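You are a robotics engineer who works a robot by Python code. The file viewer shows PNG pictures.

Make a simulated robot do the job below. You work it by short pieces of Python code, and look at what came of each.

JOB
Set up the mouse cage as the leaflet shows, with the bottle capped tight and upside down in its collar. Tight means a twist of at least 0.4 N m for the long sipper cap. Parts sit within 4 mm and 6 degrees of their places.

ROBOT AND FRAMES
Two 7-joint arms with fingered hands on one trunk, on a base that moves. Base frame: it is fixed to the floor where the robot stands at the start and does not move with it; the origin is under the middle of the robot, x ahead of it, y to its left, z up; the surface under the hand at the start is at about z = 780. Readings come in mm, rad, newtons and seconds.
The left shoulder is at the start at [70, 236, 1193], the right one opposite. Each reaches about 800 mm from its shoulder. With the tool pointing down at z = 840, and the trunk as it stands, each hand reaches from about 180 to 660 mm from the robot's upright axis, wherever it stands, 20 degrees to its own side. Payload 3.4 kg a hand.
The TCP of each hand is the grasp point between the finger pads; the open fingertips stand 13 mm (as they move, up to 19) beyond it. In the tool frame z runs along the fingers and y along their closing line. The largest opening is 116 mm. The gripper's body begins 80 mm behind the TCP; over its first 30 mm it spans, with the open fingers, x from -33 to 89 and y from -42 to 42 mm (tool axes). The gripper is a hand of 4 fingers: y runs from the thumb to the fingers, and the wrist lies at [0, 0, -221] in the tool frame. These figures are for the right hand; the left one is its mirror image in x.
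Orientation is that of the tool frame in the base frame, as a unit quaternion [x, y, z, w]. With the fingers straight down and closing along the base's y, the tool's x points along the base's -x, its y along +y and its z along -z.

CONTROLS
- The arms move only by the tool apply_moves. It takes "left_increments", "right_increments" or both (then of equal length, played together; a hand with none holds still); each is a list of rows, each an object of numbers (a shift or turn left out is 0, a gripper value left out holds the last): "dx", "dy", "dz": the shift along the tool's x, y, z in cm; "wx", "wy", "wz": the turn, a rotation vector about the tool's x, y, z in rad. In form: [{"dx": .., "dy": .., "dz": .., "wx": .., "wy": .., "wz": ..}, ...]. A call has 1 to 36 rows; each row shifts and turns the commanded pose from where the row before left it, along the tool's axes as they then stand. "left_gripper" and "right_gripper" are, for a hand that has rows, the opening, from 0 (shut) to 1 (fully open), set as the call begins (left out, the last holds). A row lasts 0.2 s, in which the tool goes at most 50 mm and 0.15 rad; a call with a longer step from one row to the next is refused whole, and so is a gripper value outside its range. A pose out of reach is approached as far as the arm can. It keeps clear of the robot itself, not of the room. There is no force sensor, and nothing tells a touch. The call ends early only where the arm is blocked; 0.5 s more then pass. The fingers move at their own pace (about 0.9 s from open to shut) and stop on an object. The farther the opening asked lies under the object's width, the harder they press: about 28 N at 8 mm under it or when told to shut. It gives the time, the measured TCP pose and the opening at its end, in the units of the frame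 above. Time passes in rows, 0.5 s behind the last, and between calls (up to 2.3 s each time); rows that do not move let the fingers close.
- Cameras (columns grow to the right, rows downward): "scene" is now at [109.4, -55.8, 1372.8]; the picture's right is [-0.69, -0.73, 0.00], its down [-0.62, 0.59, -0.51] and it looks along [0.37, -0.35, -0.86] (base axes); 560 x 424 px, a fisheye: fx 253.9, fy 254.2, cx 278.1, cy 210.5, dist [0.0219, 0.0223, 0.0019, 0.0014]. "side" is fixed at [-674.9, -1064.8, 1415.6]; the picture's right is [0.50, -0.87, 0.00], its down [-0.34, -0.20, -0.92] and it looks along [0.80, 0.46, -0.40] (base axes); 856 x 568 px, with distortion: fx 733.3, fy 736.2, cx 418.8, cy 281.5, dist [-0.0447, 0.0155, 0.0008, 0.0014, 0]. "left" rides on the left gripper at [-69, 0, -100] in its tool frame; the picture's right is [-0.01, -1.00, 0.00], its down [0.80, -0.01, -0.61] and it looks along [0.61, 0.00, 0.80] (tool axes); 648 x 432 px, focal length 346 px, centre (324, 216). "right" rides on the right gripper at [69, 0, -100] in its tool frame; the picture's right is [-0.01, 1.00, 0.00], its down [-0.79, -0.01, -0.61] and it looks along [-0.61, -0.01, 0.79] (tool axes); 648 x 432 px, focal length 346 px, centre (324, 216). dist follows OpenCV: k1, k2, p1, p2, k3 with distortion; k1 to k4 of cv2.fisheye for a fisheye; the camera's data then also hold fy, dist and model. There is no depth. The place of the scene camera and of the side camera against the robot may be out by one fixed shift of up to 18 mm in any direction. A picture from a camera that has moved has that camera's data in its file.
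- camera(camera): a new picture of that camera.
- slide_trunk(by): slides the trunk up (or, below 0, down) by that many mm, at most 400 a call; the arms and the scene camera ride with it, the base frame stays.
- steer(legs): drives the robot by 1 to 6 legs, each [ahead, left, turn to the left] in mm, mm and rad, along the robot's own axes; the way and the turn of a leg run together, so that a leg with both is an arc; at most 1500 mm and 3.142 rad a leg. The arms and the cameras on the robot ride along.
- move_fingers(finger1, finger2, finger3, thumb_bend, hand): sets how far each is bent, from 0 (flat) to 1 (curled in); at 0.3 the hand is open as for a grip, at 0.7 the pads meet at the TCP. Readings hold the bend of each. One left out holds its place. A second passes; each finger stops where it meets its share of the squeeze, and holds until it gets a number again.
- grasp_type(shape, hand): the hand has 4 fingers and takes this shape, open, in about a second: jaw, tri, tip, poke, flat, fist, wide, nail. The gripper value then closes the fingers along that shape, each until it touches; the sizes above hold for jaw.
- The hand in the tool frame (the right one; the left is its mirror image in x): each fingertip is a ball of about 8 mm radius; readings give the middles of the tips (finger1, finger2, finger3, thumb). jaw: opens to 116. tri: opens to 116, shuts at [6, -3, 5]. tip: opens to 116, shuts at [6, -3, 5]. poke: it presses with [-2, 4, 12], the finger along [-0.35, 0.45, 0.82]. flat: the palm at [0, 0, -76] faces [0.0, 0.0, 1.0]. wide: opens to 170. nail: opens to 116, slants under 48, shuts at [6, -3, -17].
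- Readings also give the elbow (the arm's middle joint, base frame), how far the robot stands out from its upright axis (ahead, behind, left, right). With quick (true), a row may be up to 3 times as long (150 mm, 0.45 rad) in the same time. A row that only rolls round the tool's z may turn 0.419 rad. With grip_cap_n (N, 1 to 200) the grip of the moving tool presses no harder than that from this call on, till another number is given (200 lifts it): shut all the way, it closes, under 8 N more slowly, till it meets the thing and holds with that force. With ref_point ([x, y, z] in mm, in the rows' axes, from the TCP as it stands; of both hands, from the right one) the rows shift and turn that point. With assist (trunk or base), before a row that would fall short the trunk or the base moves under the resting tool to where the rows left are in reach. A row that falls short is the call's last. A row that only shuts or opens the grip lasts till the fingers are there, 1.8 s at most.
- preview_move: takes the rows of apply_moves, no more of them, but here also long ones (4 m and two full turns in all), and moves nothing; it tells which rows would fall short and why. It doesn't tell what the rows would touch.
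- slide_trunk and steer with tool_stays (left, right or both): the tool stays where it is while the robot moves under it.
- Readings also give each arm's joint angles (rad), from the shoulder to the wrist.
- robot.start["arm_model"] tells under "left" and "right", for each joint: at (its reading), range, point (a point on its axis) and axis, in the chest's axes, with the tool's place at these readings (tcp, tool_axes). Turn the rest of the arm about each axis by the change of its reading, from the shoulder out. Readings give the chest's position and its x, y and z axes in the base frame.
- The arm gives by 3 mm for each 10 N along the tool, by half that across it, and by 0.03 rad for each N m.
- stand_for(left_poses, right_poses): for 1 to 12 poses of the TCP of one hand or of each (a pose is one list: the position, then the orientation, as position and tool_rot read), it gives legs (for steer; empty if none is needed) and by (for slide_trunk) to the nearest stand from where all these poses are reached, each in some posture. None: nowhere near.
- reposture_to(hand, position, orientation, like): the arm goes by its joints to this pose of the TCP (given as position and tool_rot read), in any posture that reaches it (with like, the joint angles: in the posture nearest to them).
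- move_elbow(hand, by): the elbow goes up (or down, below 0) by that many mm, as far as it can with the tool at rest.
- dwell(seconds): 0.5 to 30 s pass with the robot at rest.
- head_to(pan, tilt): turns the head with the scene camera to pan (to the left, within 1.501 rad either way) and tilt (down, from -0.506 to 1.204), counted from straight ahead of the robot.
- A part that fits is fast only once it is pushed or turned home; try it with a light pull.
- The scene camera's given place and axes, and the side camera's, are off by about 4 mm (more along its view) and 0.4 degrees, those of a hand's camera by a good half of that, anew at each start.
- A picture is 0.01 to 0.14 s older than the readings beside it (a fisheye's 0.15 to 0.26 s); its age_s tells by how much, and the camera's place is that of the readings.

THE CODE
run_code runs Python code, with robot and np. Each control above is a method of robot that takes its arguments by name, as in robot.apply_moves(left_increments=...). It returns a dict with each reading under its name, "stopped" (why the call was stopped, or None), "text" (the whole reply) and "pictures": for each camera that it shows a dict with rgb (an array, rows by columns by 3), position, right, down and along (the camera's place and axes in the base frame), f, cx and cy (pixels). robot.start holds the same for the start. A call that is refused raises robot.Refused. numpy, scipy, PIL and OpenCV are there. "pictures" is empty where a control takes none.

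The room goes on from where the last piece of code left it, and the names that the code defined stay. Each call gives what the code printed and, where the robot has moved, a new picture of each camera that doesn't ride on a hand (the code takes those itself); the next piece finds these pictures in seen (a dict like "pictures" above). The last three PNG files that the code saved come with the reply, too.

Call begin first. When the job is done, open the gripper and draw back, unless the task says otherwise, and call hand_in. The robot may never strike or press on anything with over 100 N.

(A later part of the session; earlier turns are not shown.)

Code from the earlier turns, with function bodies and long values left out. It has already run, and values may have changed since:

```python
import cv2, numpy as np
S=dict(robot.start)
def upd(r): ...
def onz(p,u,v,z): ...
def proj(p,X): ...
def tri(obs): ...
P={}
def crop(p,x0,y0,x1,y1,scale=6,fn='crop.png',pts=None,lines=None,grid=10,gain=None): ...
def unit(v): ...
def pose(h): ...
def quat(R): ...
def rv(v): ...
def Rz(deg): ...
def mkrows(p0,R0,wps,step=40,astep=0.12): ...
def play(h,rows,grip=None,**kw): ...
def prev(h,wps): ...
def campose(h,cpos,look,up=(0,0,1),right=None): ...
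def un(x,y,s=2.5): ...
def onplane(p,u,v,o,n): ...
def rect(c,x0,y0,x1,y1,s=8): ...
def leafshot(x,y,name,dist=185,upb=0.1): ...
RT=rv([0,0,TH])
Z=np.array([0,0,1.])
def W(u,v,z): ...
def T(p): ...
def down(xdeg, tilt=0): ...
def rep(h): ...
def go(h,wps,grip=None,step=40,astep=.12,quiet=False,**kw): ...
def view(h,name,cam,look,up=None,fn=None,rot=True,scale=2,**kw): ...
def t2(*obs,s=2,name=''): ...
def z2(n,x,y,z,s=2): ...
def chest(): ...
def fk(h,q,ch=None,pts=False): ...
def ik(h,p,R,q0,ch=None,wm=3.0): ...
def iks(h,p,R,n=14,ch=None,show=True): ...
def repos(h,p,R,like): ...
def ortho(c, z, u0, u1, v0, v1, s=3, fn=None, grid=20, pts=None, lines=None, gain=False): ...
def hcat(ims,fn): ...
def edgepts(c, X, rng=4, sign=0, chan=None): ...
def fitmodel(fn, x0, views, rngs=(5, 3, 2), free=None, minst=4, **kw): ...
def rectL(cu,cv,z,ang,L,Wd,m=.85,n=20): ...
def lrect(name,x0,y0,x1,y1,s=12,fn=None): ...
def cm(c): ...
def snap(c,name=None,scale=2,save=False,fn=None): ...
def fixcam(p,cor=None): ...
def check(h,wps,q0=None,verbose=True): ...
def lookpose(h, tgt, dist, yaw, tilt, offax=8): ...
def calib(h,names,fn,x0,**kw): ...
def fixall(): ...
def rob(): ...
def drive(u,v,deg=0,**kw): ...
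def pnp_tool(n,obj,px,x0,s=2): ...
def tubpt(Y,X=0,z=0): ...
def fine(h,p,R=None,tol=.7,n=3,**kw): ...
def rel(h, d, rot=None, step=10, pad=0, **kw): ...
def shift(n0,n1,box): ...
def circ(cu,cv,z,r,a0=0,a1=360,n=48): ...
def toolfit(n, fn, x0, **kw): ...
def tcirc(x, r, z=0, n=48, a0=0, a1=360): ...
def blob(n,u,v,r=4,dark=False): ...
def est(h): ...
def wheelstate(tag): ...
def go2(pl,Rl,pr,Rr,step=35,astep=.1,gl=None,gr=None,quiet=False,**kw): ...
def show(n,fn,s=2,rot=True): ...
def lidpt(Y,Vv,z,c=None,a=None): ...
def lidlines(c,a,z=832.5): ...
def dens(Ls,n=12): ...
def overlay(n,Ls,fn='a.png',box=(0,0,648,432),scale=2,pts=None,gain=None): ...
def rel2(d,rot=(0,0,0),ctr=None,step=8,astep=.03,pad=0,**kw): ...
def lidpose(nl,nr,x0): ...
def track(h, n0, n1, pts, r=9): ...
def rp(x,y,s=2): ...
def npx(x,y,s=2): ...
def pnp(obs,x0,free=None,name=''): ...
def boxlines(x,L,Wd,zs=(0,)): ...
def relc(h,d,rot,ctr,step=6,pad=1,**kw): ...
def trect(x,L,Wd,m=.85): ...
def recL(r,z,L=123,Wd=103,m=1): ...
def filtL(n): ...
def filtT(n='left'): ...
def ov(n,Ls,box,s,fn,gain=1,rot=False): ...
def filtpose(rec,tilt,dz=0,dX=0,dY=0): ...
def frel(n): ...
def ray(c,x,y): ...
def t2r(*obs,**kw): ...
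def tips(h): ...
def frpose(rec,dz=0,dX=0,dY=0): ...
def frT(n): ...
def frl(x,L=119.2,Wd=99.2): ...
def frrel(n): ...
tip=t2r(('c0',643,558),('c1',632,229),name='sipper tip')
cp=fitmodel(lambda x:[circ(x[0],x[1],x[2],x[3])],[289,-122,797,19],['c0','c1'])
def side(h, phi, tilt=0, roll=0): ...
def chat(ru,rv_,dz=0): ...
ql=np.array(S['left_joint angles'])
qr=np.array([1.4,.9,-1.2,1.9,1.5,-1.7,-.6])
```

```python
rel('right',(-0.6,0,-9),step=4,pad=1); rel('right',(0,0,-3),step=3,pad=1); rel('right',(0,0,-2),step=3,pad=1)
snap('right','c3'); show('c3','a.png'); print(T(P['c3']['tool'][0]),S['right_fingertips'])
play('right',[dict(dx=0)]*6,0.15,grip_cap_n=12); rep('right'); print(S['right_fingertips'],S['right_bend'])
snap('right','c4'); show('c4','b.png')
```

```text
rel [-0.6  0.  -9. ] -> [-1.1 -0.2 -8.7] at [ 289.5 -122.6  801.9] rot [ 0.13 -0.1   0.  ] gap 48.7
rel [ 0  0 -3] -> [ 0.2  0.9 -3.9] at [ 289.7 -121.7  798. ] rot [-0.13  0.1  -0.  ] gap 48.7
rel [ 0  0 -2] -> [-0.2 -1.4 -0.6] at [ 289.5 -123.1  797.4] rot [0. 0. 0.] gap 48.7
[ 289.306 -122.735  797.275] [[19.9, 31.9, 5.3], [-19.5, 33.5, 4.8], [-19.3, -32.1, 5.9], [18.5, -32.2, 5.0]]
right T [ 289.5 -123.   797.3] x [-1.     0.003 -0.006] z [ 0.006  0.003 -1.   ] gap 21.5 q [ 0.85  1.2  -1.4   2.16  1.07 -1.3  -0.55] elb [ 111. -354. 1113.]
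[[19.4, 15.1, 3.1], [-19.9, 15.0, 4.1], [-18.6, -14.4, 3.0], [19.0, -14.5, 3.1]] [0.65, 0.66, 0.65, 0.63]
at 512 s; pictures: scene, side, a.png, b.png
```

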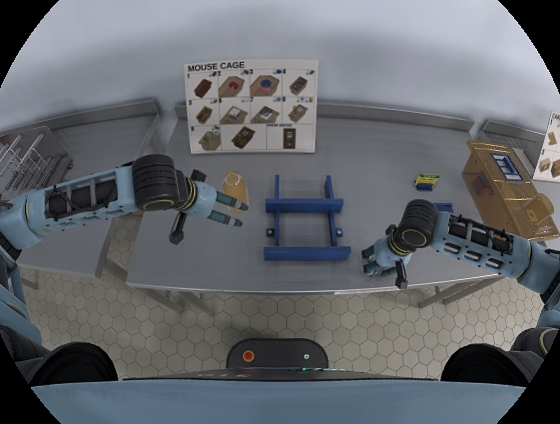

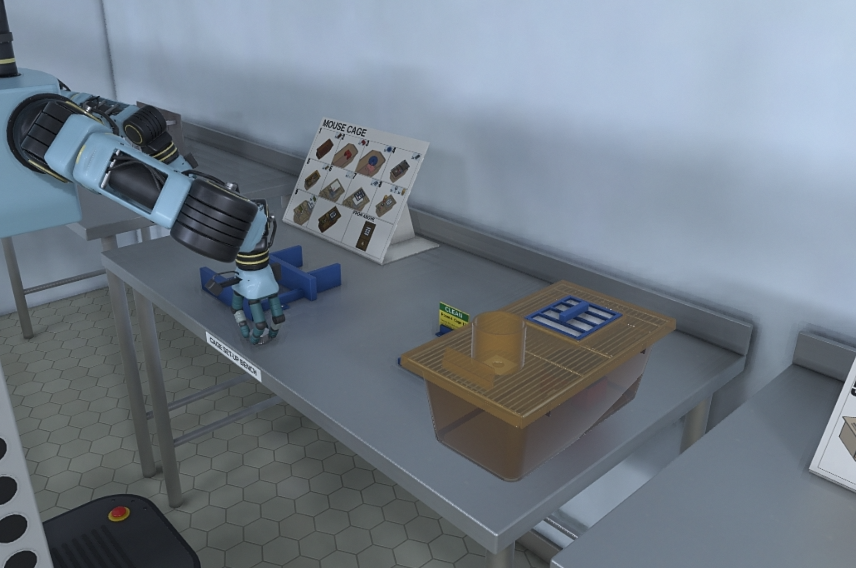

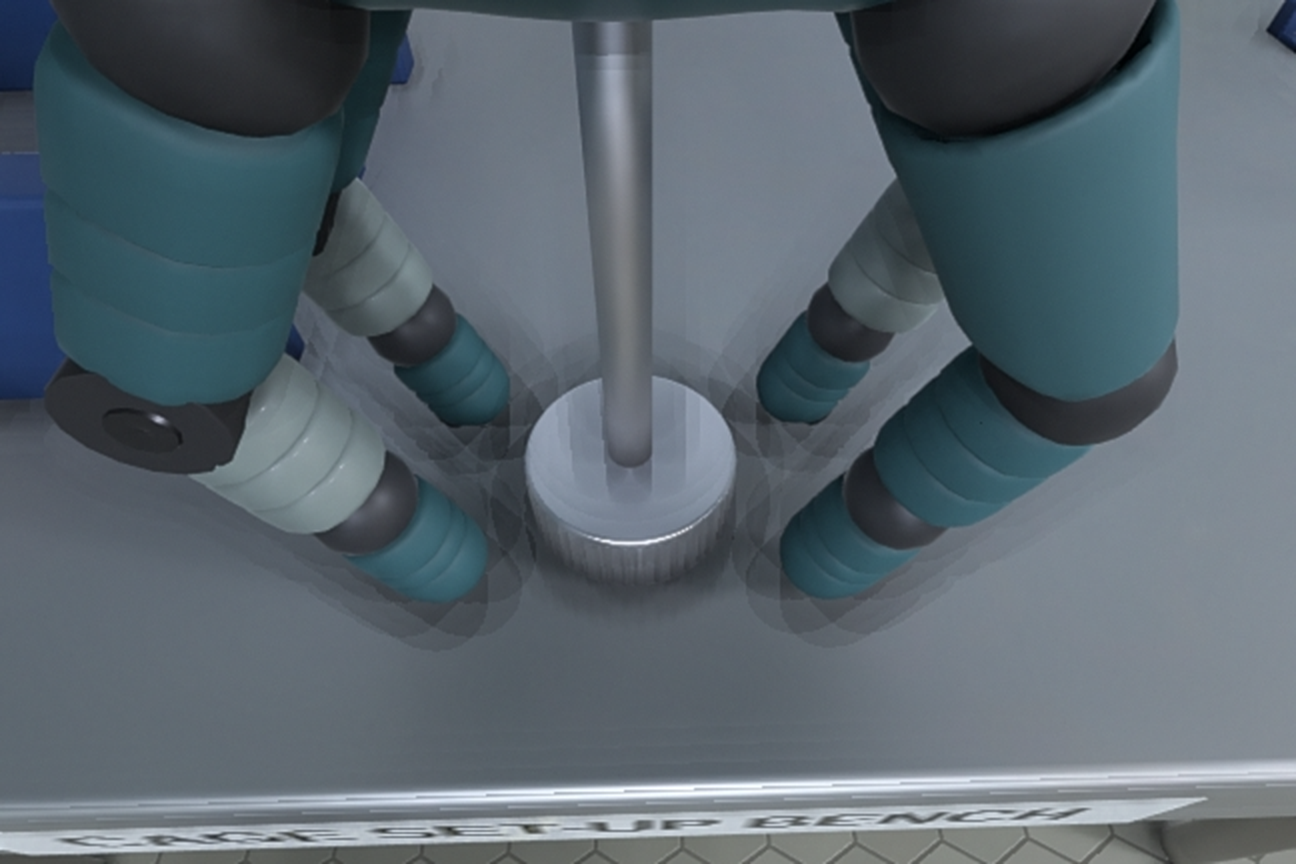

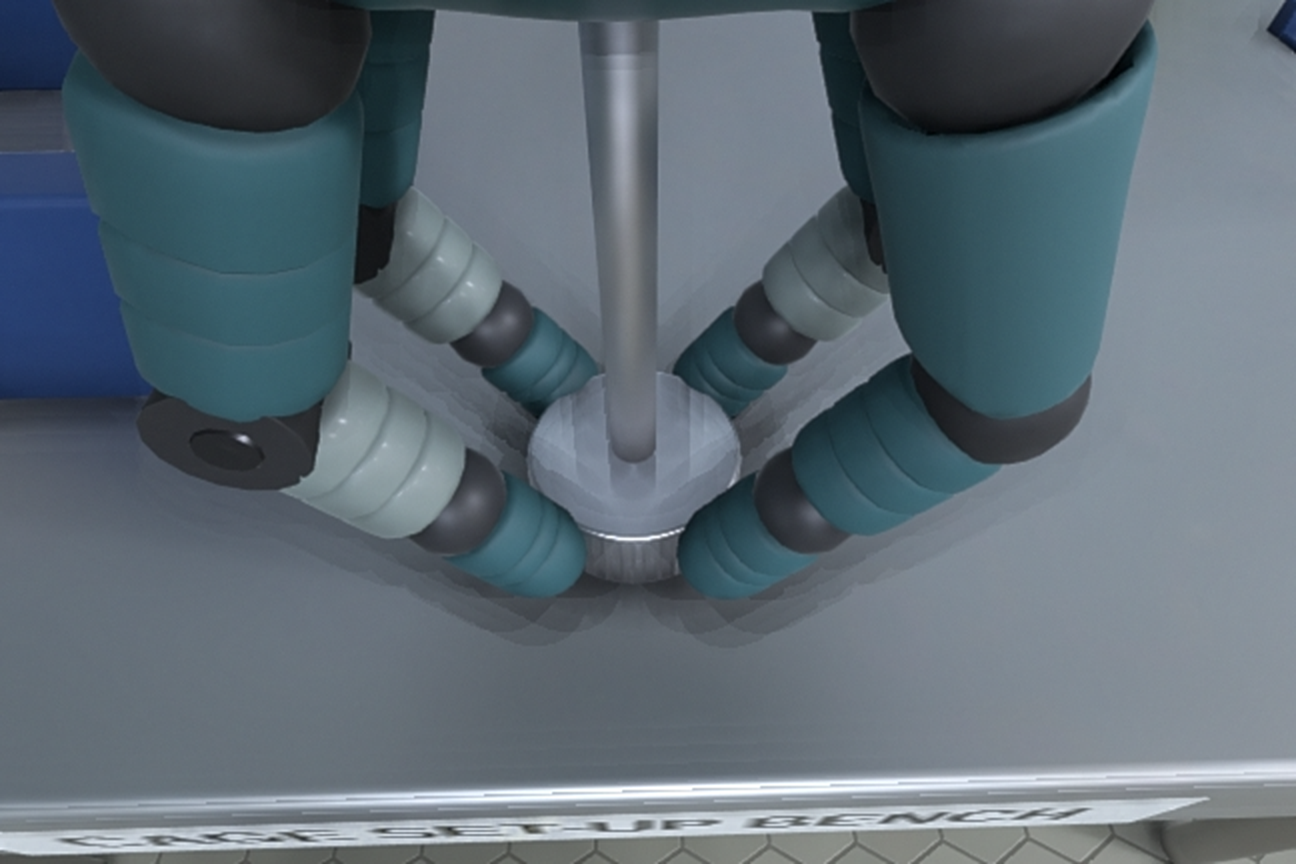

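```python
play('right',[dict(dx=0)]*4,0.36); rep('right')
for i in range(2):
    rel('right',(0,0.3,-1.6),step=3,pad=1); snap('right','c5'); print(T(P['c5']['tool'][0]).round(1),S['right_fingertips'])
    t,R=P['c5']['tool']; x=toolfit('c5',lambda x:[circ(x[0],x[1],x[2],18.86)],[0,0,2.5])
show('c5','a.png')
```

```text
right T [ 289.5 -123.   797.4] x [-1.     0.003 -0.006] z [ 0.006  0.003 -1.   ] gap 42.5 q [ 0.85  1.2  -1.4   2.16  1.07 -1.3  -0.55] elb [ 111. -354. 1113.]
rel [ 0.   0.3 -1.6] -> [ 0.1  1.5 -2.1] at [ 289.6 -121.5  795.3] rot [-0.13  0.1  -0.  ] gap 42.5
[ 289.3 -121.6  794.9] [[18.2, 29.4, 4.6], [-18.9, 28.0, 3.6], [-18.8, -28.9, 5.6], [17.7, -28.8, 4.0]]
fit [-0.09 -1.87  0.53] mad 0.1 {'c5': [-0.0]}
rel [ 0.   0.3 -1.6] -> [ 0.4  1.4 -1.4] at [ 290.  -120.1  793.9] rot [ 0.13 -0.1   0.  ] gap 42.5
[ 289.8 -120.4  793.3] [[18.2, 29.4, 4.6], [-18.9, 28.0, 3.6], [-18.8, -28.9, 5.6], [17.7, -28.8, 4.0]]
fit [ 0.79 -1.63 -1.03] mad 0.1 {'c5': [0.0]}
at 515 s; pictures: scene, side, a.png
```

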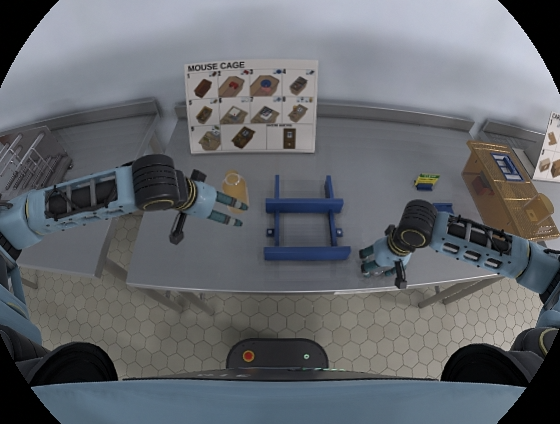

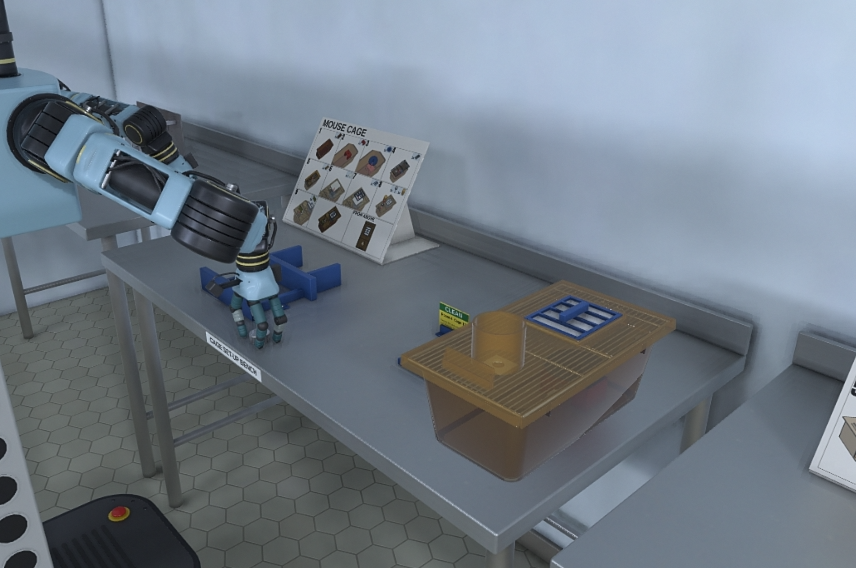

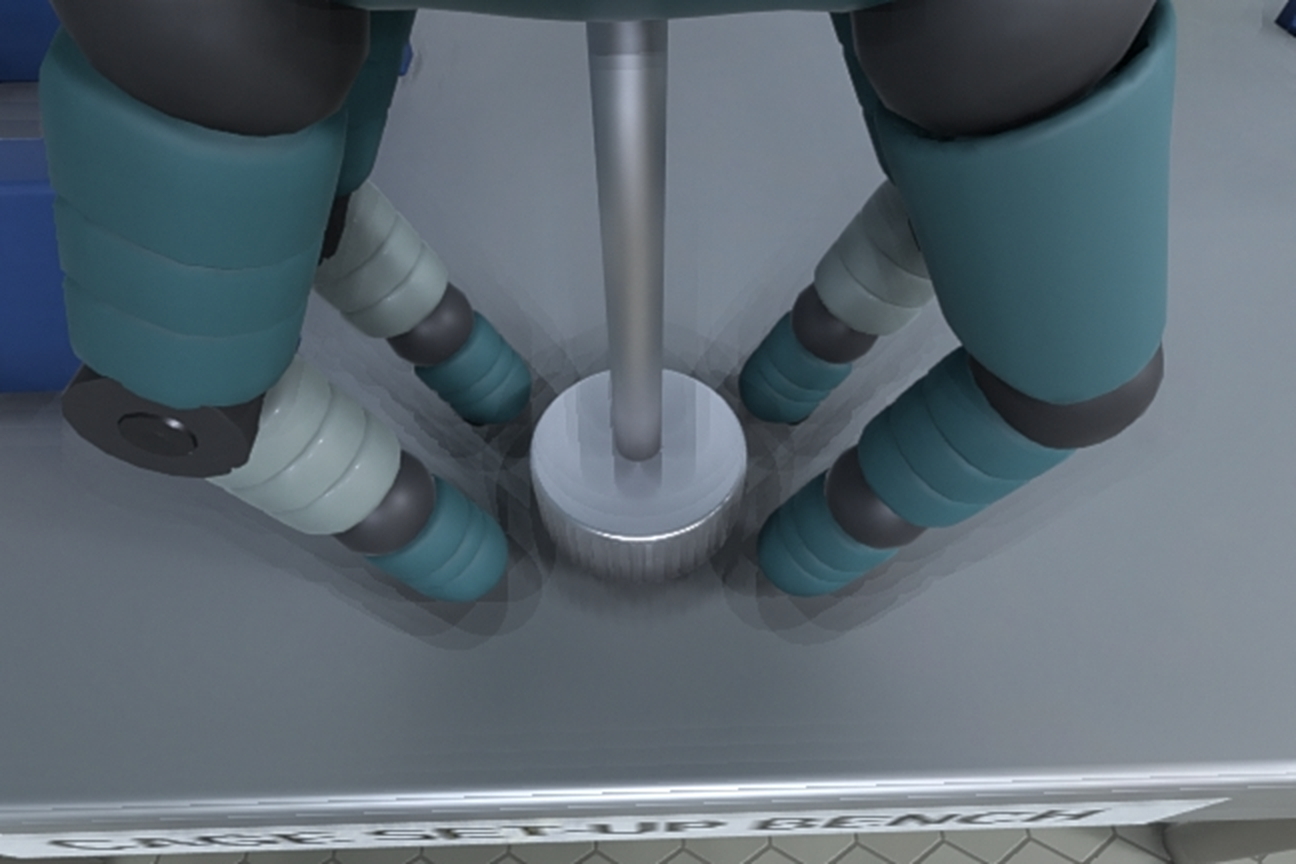

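```python
play('right',[dict(dx=0)]*5,0.1,grip_cap_n=12); rep('right'); print(S['right_fingertips'])
play('right',[dict(dx=0)]*3,0.1,grip_cap_n=20); rep('right'); print(S['right_fingertips'])
rel('right',(0,0,30),step=8)
go('right',(W(300,-122,930),down(180)),step=30)
snap('right','c6'); show('c6','a.png'); print(S['right_fingertips'])
```

```text
right T [ 290.  -120.1  793.8] x [-1.     0.003 -0.006] z [ 0.006  0.003 -1.   ] gap 18.5 q [ 0.85  1.2  -1.4   2.15  1.06 -1.29 -0.55] elb [ 111. -354. 1110.]
[[19.1, 16.2, 3.6], [-18.8, 15.0, 4.3], [-18.3, -14.9, 4.4], [18.1, -15.3, 4.0]]
right T [ 290.  -120.1  793.8] x [-1.     0.003 -0.006] z [ 0.006  0.003 -1.   ] gap 18.3 q [ 0.85  1.2  -1.4   2.15  1.06 -1.29 -0.55] elb [ 111. -354. 1110.]
[[18.9, 14.7, 4.2], [-18.7, 13.8, 3.5], [-18.6, -12.7, 2.6], [19.8, -14.0, 3.4]]
rel [ 0  0 30] -> [-0.3 -2.  29.1] at [ 289.7 -122.1  822.9] rot [-0.11 -0.02 -0.11] gap 18.4
err [0.2 0.6 0.6] [0.23 0.04 0.28] right T [ 300.2 -121.4  930.6] x [-1.    -0.005  0.001] z [-0.001  0.004 -1.   ] gap 18.0 q [ 1.07  1.28 -1.18  2.31  1.41 -1.59 -0.57] elb [ 111. -365. 1152.]
[[19.2, 13.8, 2.6], [-18.7, 13.8, 3.5], [-18.6, -12.7, 2.6], [19.8, -14.0, 3.4]]
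at 520 s; pictures: scene, side, a.png
```

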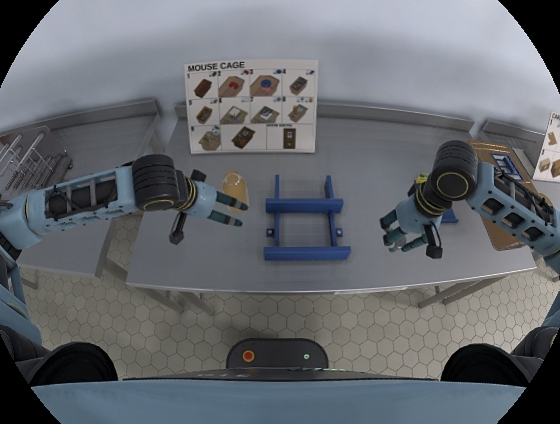

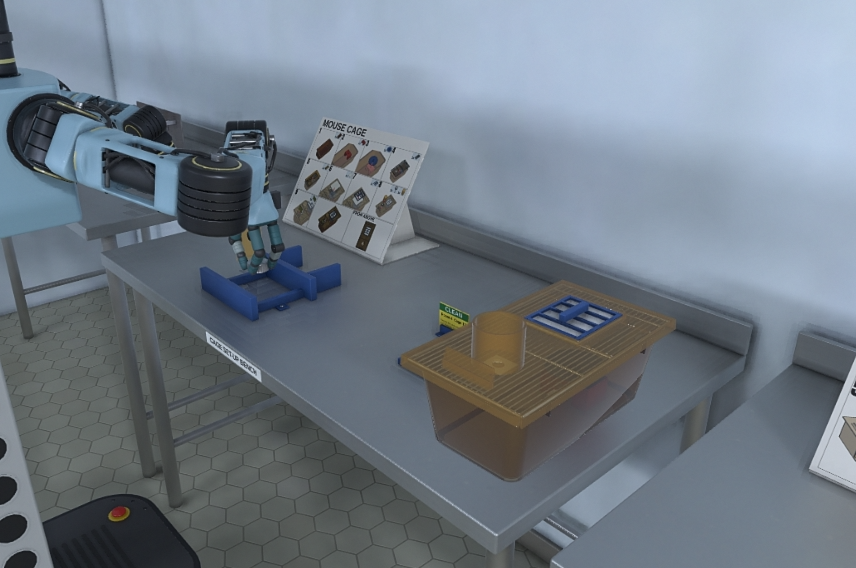

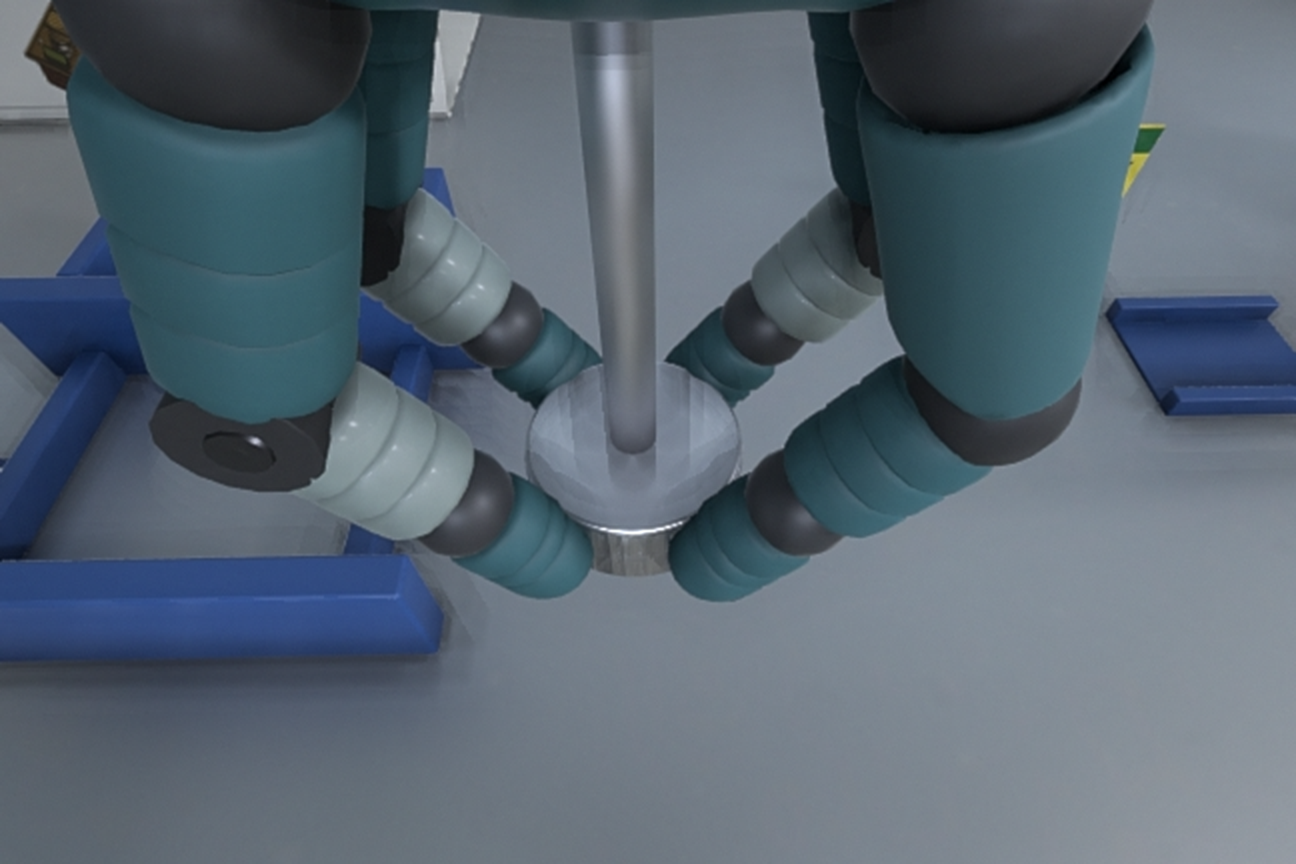

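```python
go('left',[(W(330,340,1010),down(-20))])
go('right',(W(330,-122,1020),down(180)),step=30)
drive(30,190)
wl=lookpose('left',(480,244,875),230,-75,62,2); wp=[(W(450,380,1000),down(-60)),wl]; print(T(wl[0]).round(),check('left',wp))
go('left',wp); snap('left','b1'); show('b1','a.png')
wl=lookpose('left',(480,244,875),220,-5,55,2); wp=[(W(410,320,1000),down(-30)),wl]; print(T(wl[0]).round(),check('left',wp))
```

```text
err [ 0.5  0.2 -1.7] [-0.12 -0.11 -0.09] left T [ 330.5  340.2 1008.3] x [ 0.939 -0.344  0.003] z [ 0.002 -0.002 -1.   ] gap 114.4 q [ 1.54  1.09 -1.4   2.17  1.64 -1.69 -0.84] elb [ 160.  593. 1191.]
err [ 1.9  1.3 -1.1] [0.21 0.15 0.15] right T [ 331.9 -120.7 1018.9] x [-1.    -0.003  0.003] z [-0.003  0.004 -1.   ] gap 18.7 q [ 1.28  1.17 -1.08  2.18  1.61 -1.82 -0.58] elb [ 143. -353. 1169.]
robot [ 29.6 193.1   0.2] [442.0, 263.0, 530.0, 549.0]
  chk [ 450.  380. 1000.] [ 1.78  0.93 -1.7   2.02  1.69 -1.55 -1.54] m 0.46 e 0.0
  chk [455. 335. 924.] [ 1.06  1.1  -1.23  2.1   1.48 -1.14 -1.97] m 0.41 e 0.0
[455. 335. 924.] (np.float64(0.409693428909347), np.float64(0.016161766206138548))
err [ 0.9  0.3 -0.2] [ 0.17 -0.32  0.11] left T [455.6 335.4 923.8] x [ 0.222 -0.866  0.449] z [ 0.125 -0.431 -0.894] gap 114.4 q [ 1.21  1.12 -1.4   2.11  1.52 -1.07 -1.96] elb [ 233.  665. 1148.]
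  chk [ 410.  320. 1000.] [ 1.81  0.79 -1.72  2.13  1.72 -1.5  -0.78] m 0.39 e 0.0
  chk [401. 250. 929.] [ 1.62  0.56 -1.82  2.29  1.11 -1.42  0.12] m 0.22 e 0.0
[401. 250. 929.] (np.float64(0.22479030732936156), np.float64(0.040190901874407305))
at 528 s; pictures: scene, side, a.png
```

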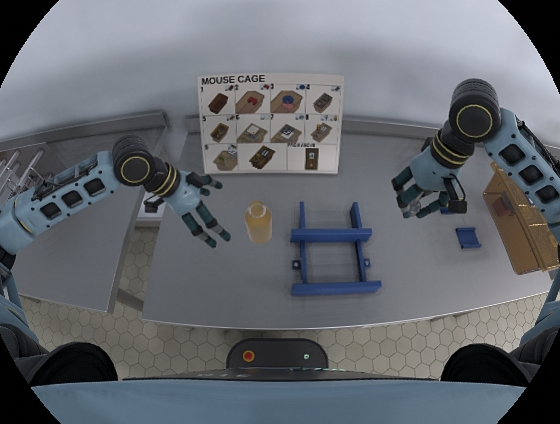

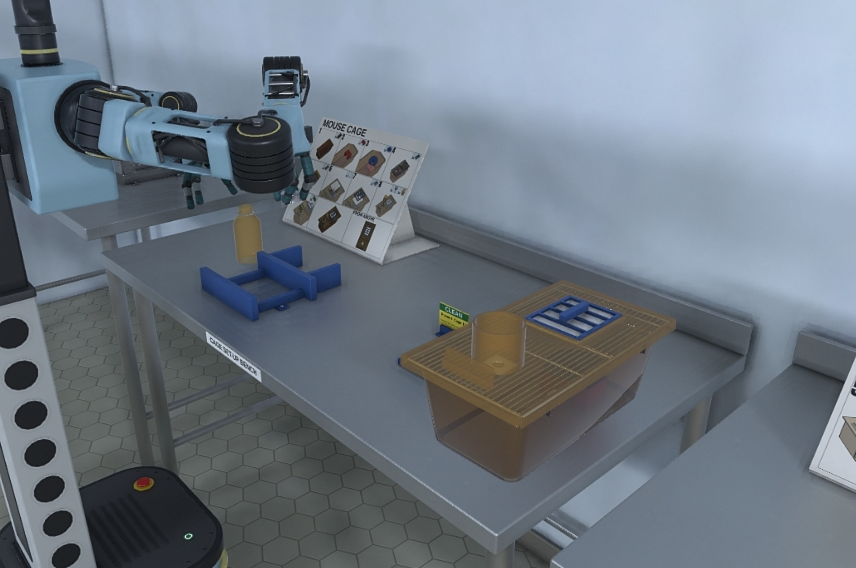

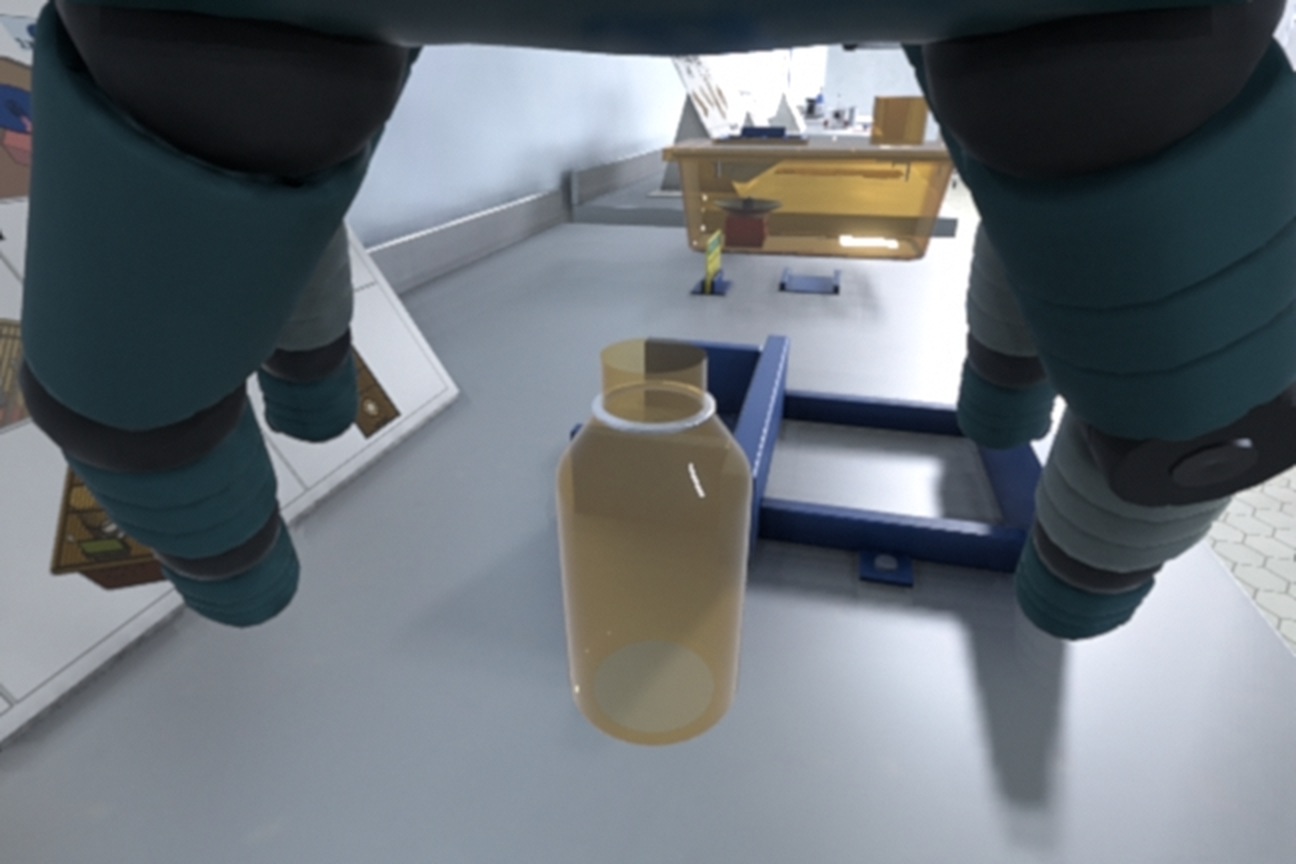

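```python
go('left',wp); snap('left','b2'); show('b2','a.png')
def sil(n,cu,cv,r,z0,z1,r1=None,k=14):
    # the two outline edges of an upright cylinder as seen from picture n
    o=T(np.array(P[n]['position']))[:2]; d=np.array([cu,cv])-o; D=np.linalg.norm(d); d/=D; nn=np.array([-d[1],d[0]])
    out=[]
    for s in(1,-1):
        q=np.array([cu,cv])+r*(s*np.sqrt(1-(r/D)**2)*nn-r/D*d); zz=np.linspace(z0,z1,k)
        out.append(np.c_[np.tile(q,(k,1)),zz])
    return out
def botm(x):
    return sil('b1',x[0],x[1],x[2],795,865)+sil('b1',x[0],x[1],x[3],903,910)+sil('b2',x[0],x[1],x[2],795,865)+sil('b2',x[0],x[1],x[3],903,910)
bt=fitmodel(botm,[479,244,30,15],[('b1',[0,1,2,3]),('b2',[4,5,6,7])],rngs=(7,4,2),minst=2)
for n,f in(('b1','b.png'),('b2','c.png')):
    ov(n,sil(n,bt[0],bt[1],bt[2],785,873)+[circ(bt[0],bt[1],912,bt[3]),circ(bt[0],bt[1],896.6,17.5),circ(bt[0],bt[1],780,27)],(250,40,400,300),4,f,gain=None)
```

```text
err [-0.4 -1.9  1. ] [-0.09  0.49  0.12] left T [400.1 248.2 930.4] x [ 0.94  -0.088  0.33 ] z [ 0.329 -0.028 -0.944] gap 114.4 q [ 1.39  0.59 -1.6   2.3   1.03 -1.58  0.04] elb [ 334.  559. 1149.]
fit [479.55 244.08  31.47  15.87] mad 0.28 {'b1': [-0.3, 0.2, 0.2, 0.0], 'b2': [0.4, -0.5, -1.2, 0.1]}
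at 532 s; pictures: scene, side, a.png, b.png, c.png
```

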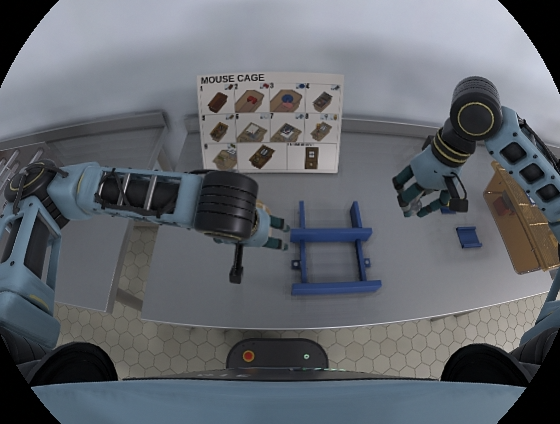

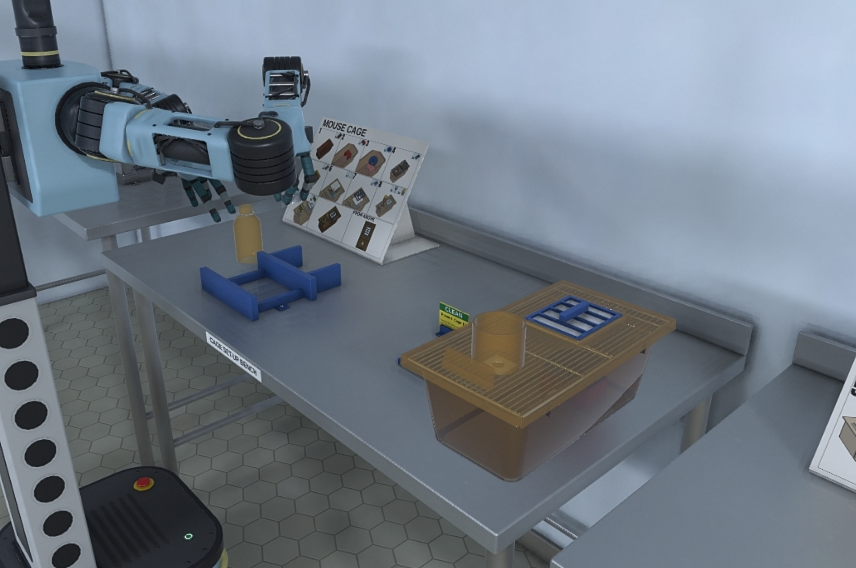

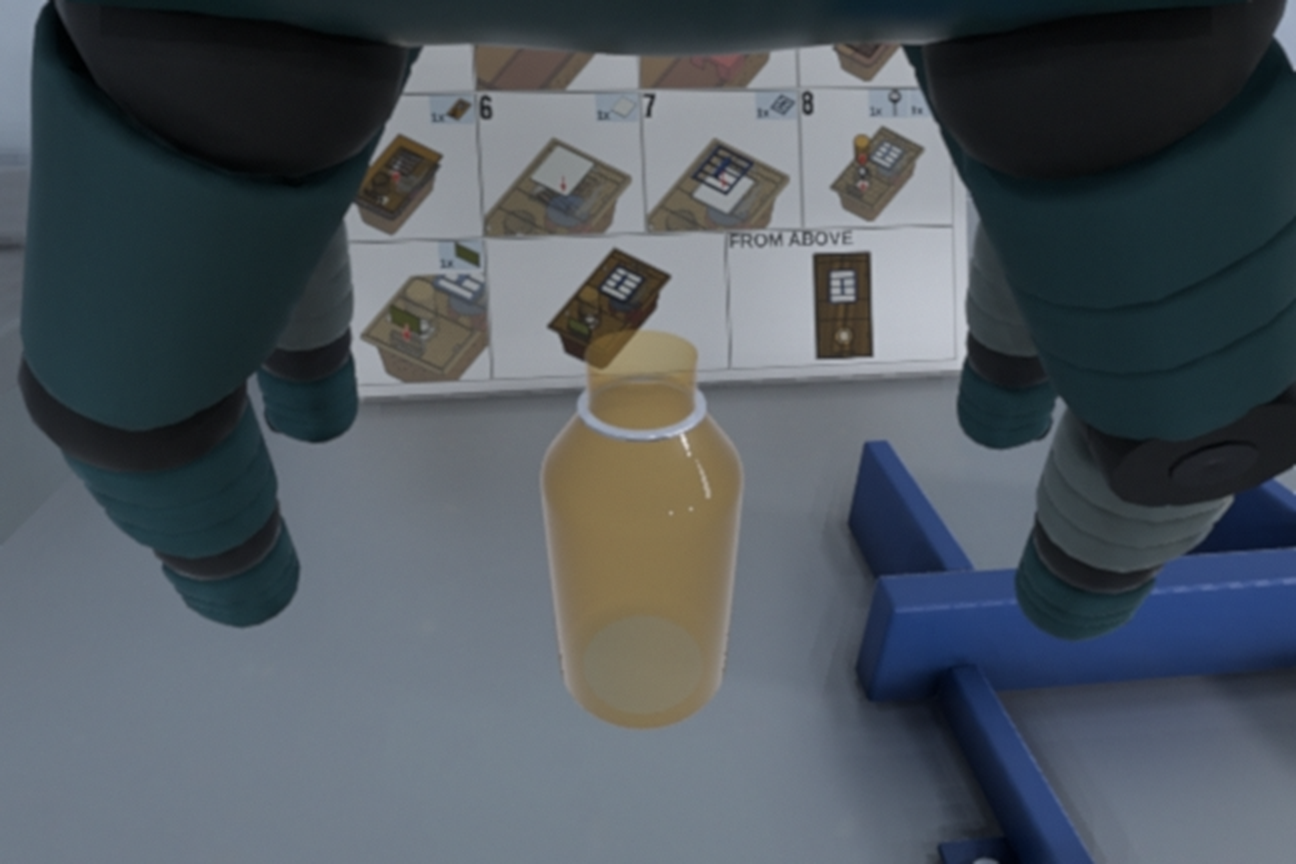

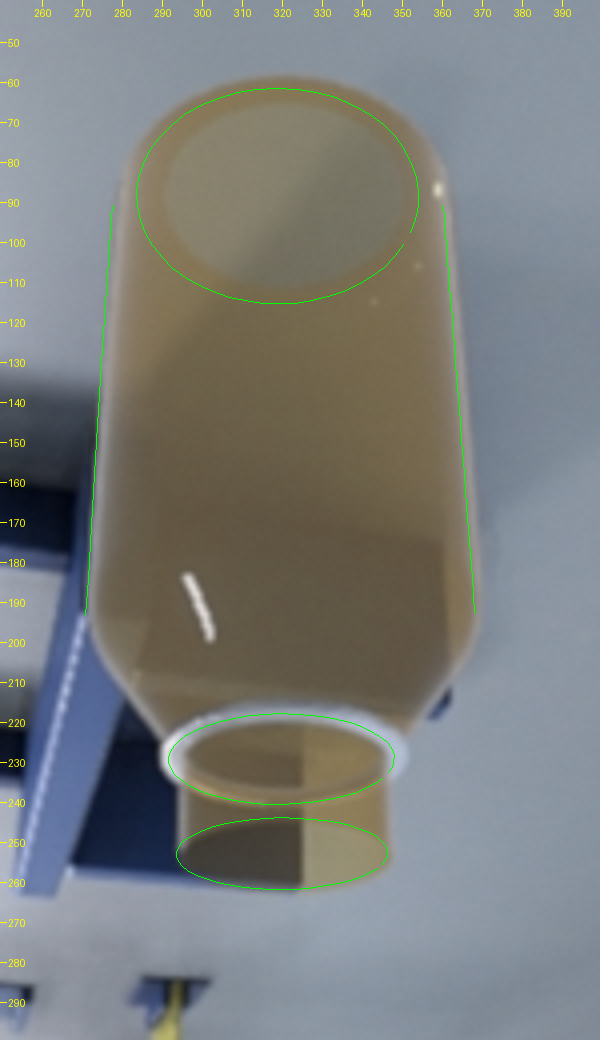

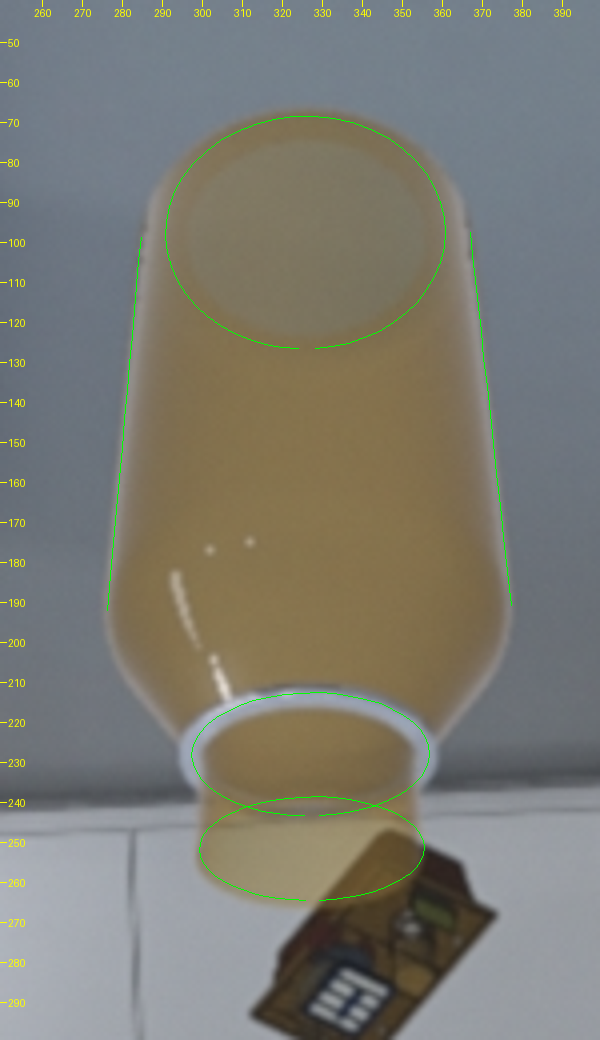

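```python
B0=W(479.5,244.1,850)
for phi in (-50,-60,-68):
    zd=side('left',phi,0)[:,2]
    wp=[(B0-90*zd+Z*140,side('left',phi,80)),(B0-110*zd+Z*90,side('left',phi,50)),(B0-110*zd+Z*40,side('left',phi,25)),(B0-100*zd+Z*10,side('left',phi,5)),(B0-4*zd,side('left',phi,4))]
    print(phi,check('left',wp))
    p0,R0=pose('left'); rows=mkrows(p0,R0,wp,50,.15); r=robot.preview_move(left_increments=rows[:36]); print(len(rows),r['text'][:400])
```

```text
chk [422. 313. 990.] [ 1.66  0.9  -1.61  2.21  1.56 -1.41  2.01] m 0.31 e 0.0
  chk [409. 328. 940.] [ 0.21  1.25 -0.53  2.51  1.01 -0.96  1.77] m 0.00 e 0.4
  chk [409. 328. 890.] [-0.42  1.25 -0.36  2.33  0.78 -0.13  1.57] m 0.18 e 0.1
  chk [415. 321. 860.] [ 0.12  1.2  -1.12  1.99  0.85  0.52  1.42] m 0.52 e 0.0
  chk [477. 247. 850.] [ 0.28  0.88 -1.14  1.81  0.85  0.34  1.39] m 0.71 e 0.0
-50 (np.float64(4.440892098500626e-16), np.float64(0.38610706598932404))
28 every row is in reach
left fingertips at the last pose, as now bent (base frame): [[595.0, 104.0, 869.0], [594.0, 107.0, 831.0], [471.0, 58.0, 831.0], [472.0, 56.0, 868.0]]
  chk [434. 322. 990.] [ 1.64  0.92 -1.59  2.15  1.6  -1.41  1.75] m 0.37 e 0.0
  chk [424. 339. 940.] [ 0.5   1.34 -0.77  2.38  1.33 -0.85  1.43] m 0.14 e 0.1
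  chk [424. 339. 890.] [-0.42  0.97 -0.12  2.18  1.69 -0.57  0.53] m 0.33 e 0.0
  chk [429. 331. 860.] [-0.41  0.31  0.08  1.85  1.86 -1.03 -0.08] m 0.66 e 0.0
  chk [478. 248. 850.] [-0.19  0.28 -0.21  1.71  1.81 -0.81 -0.09] m 0.69 e 0.0
-60 (np.float64(0.13718790410089188), np.float64(0.05673008040862808))
27 every row is in reach
left fingertips at the last pose, as now bent (base frame): [[598.0, 93.0, 869.0], [597.0, 95.0, 831.0], [468.0, 69.0, 831.0], [468.0, 67.0, 868.0]]
  chk [446. 328. 990.] [ 1.63  0.92 -1.58  2.09  1.62 -1.41  1.55] m 0.42 e 0.0
  chk [438. 346. 940.] [ 0.54  1.29 -0.76  2.25  1.53 -0.92  1.14] m 0.27 e 0.0
  chk [438. 346. 890.] [-0.28  0.7  -0.02  2.04  1.65 -1.    0.41] m 0.47 e 0.0
  chk [442. 337. 860.] [-0.26  0.38  0.05  1.71  1.9  -1.18 -0.08] m 0.78 e 0.0
  chk [478. 248. 850.] [-0.09  0.3  -0.2   1.61  1.83 -0.98 -0.09] m 0.70 e 0.0
-68 (np.float64(0.265351742989532), np.float64(0.033030190133005184))
26 every row is in reach
left fingertips at the last pose, as now bent (base frame): [[599.0, 84.0, 869.0], [599.0, 86.0, 831.0], [467.0, 78.0, 831.0], [467.0, 76.0, 868.0]]
at 532 s; pictures: scene, side
```

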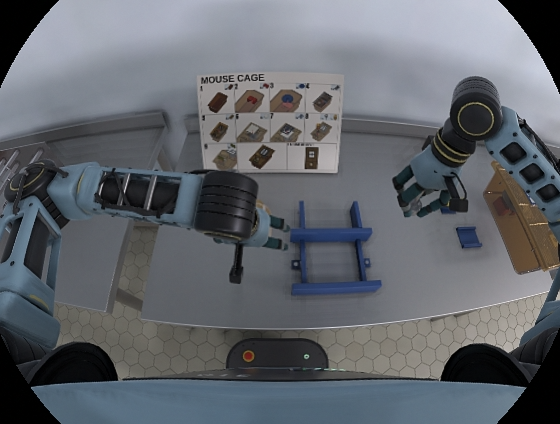

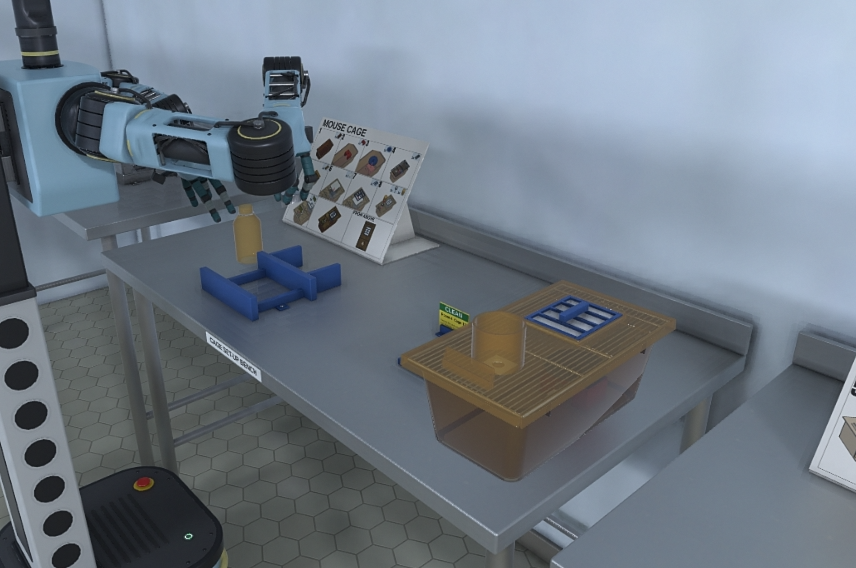

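```python
phi=-65; zd=side('left',phi,0)[:,2]
p,R=pose('left')
go('left',[(p+Z*70,R),(B0-90*zd+Z*150,side('left',phi,80))])
go('left',[(B0-110*zd+Z*100,side('left',phi,50))])
go('left',[(B0-110*zd+Z*55,side('left',phi,25))])
go('left',[(B0-100*zd+Z*25,side('left',phi,5))],astep=.08)
snap('left','b3'); show('b3','a.png',rot=False)
```

```text
err [0.9 0.5 0.6] [-0.13 -0.31 -0.13] left T [ 442.3  326.2 1000.6] x [-0.413  0.893 -0.178] z [ 0.078 -0.16  -0.984] gap 114.4 q [ 1.3   0.89 -1.19  2.13  1.5  -1.63  1.62] elb [ 286.  626. 1151.]
err [ 0.1  0.2 -1.3] [ 0.07  0.03 -0.02] left T [433.1 344.  948.7] x [-0.324  0.695 -0.642] z [ 0.271 -0.582 -0.767] gap 114.4 q [ 0.9   1.38 -1.14  2.32  1.53 -0.81  1.26] elb [ 166.  695. 1152.]
err [ 0.3 -0.4 -0.6] [ 0.    0.25 -0.28] left T [433.3 343.4 904.4] x [-0.181  0.384 -0.906] z [ 0.377 -0.823 -0.424] gap 114.4 q [ 0.48  1.43 -1.1   2.14  2.58 -0.33 -0.07] elb [ 136.  696. 1141.]
err [0.1 0.1 1.1] [-0.02 -0.27  0.15] left T [437.4 334.9 876.1] x [-0.032  0.078 -0.996] z [ 0.424 -0.902 -0.085] gap 114.4 q [-0.14  1.03 -0.54  1.83  2.82 -0.66 -0.6 ] elb [  97.  655. 1037.]
at 541 s; pictures: scene, side, a.png
```

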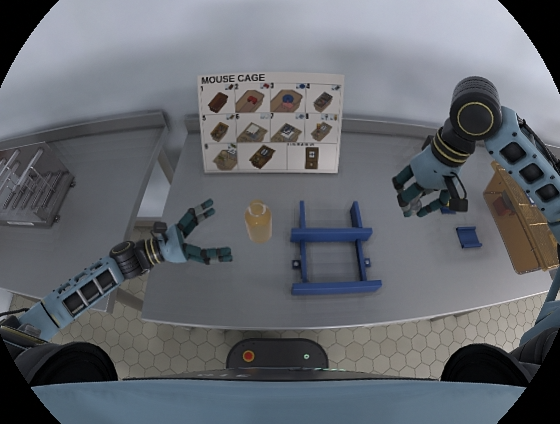

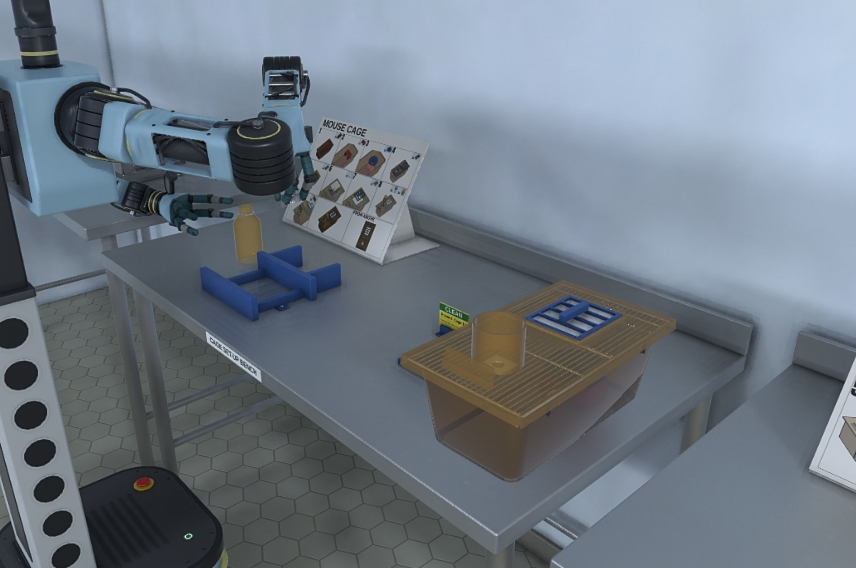

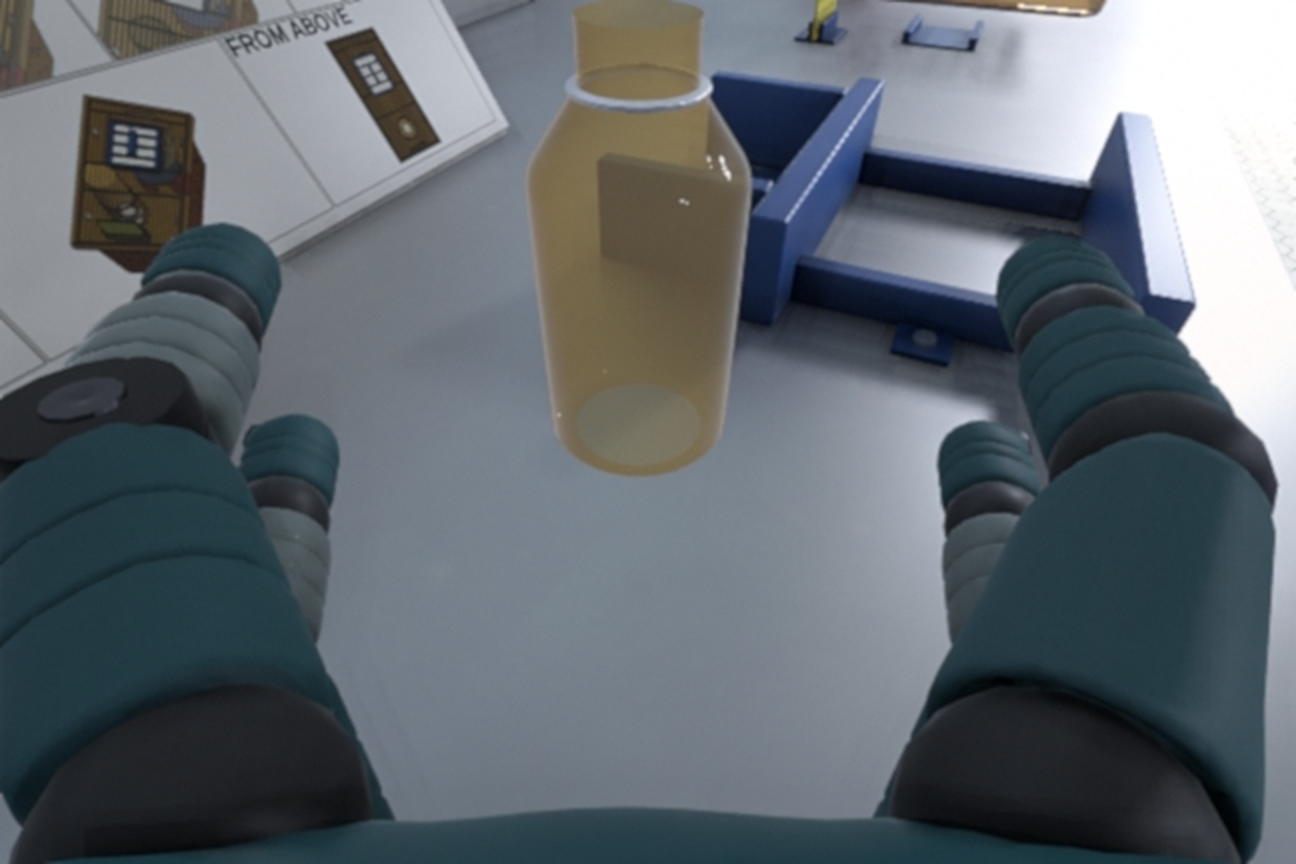

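```python
upd(robot.move_elbow(hand='left',by=-70)); rep('left')
play('left',[dict(dx=0)]*4,0.8,grip_cap_n=200)
Rs=side('left',phi,3)
go('left',[(B0-70*zd+Z*3,Rs)],step=15)
go('left',[(B0-30*zd+Z*1,Rs)],step=15)
snap('left','b4'); show('b4','a.png',rot=False)
bt4=fitmodel(lambda x:sil('b4',x[0],x[1],31.3,815,868),[479.5,244.1],['b4'],rngs=(7,4,2),minst=2)
t,R=P['b4']['tool']; print(R.T@(W(bt4[0],bt4[1],850)-t), R.T@(B0-t))
```

```text
left T [437.2 334.5 876. ] x [-0.033  0.077 -0.996] z [ 0.425 -0.901 -0.084] gap 114.4 q [-0.34  0.61 -0.08  1.84  2.13 -0.91 -0.14] elb [ 48. 586. 968.]
err [-0.6  0.5 -0.5] [ 0.09 -0.1   0.16] left T [449.3 308.1 852.5] x [-0.021  0.049 -0.999] z [ 0.425 -0.904 -0.053] gap 93.5 q [-0.25  0.51 -0.17  1.72  2.11 -0.92 -0.22] elb [ 63. 558. 949.]
err [-0.   0.2 -0.2] [ 0.03  0.03 -0.53] left T [466.8 271.5 850.8] x [-0.022  0.048 -0.999] z [ 0.414 -0.909 -0.053] gap 93.5 q [-0.16  0.45 -0.26  1.67  2.04 -0.87 -0.18] elb [ 85. 541. 939.]
fit [479.46 247.46] mad 0.13 {'b4': [-0.0, 0.0]}
[-0.416  1.217 27.077] [-0.579 -0.144 30.142]
at 547 s; pictures: scene, side, a.png
```

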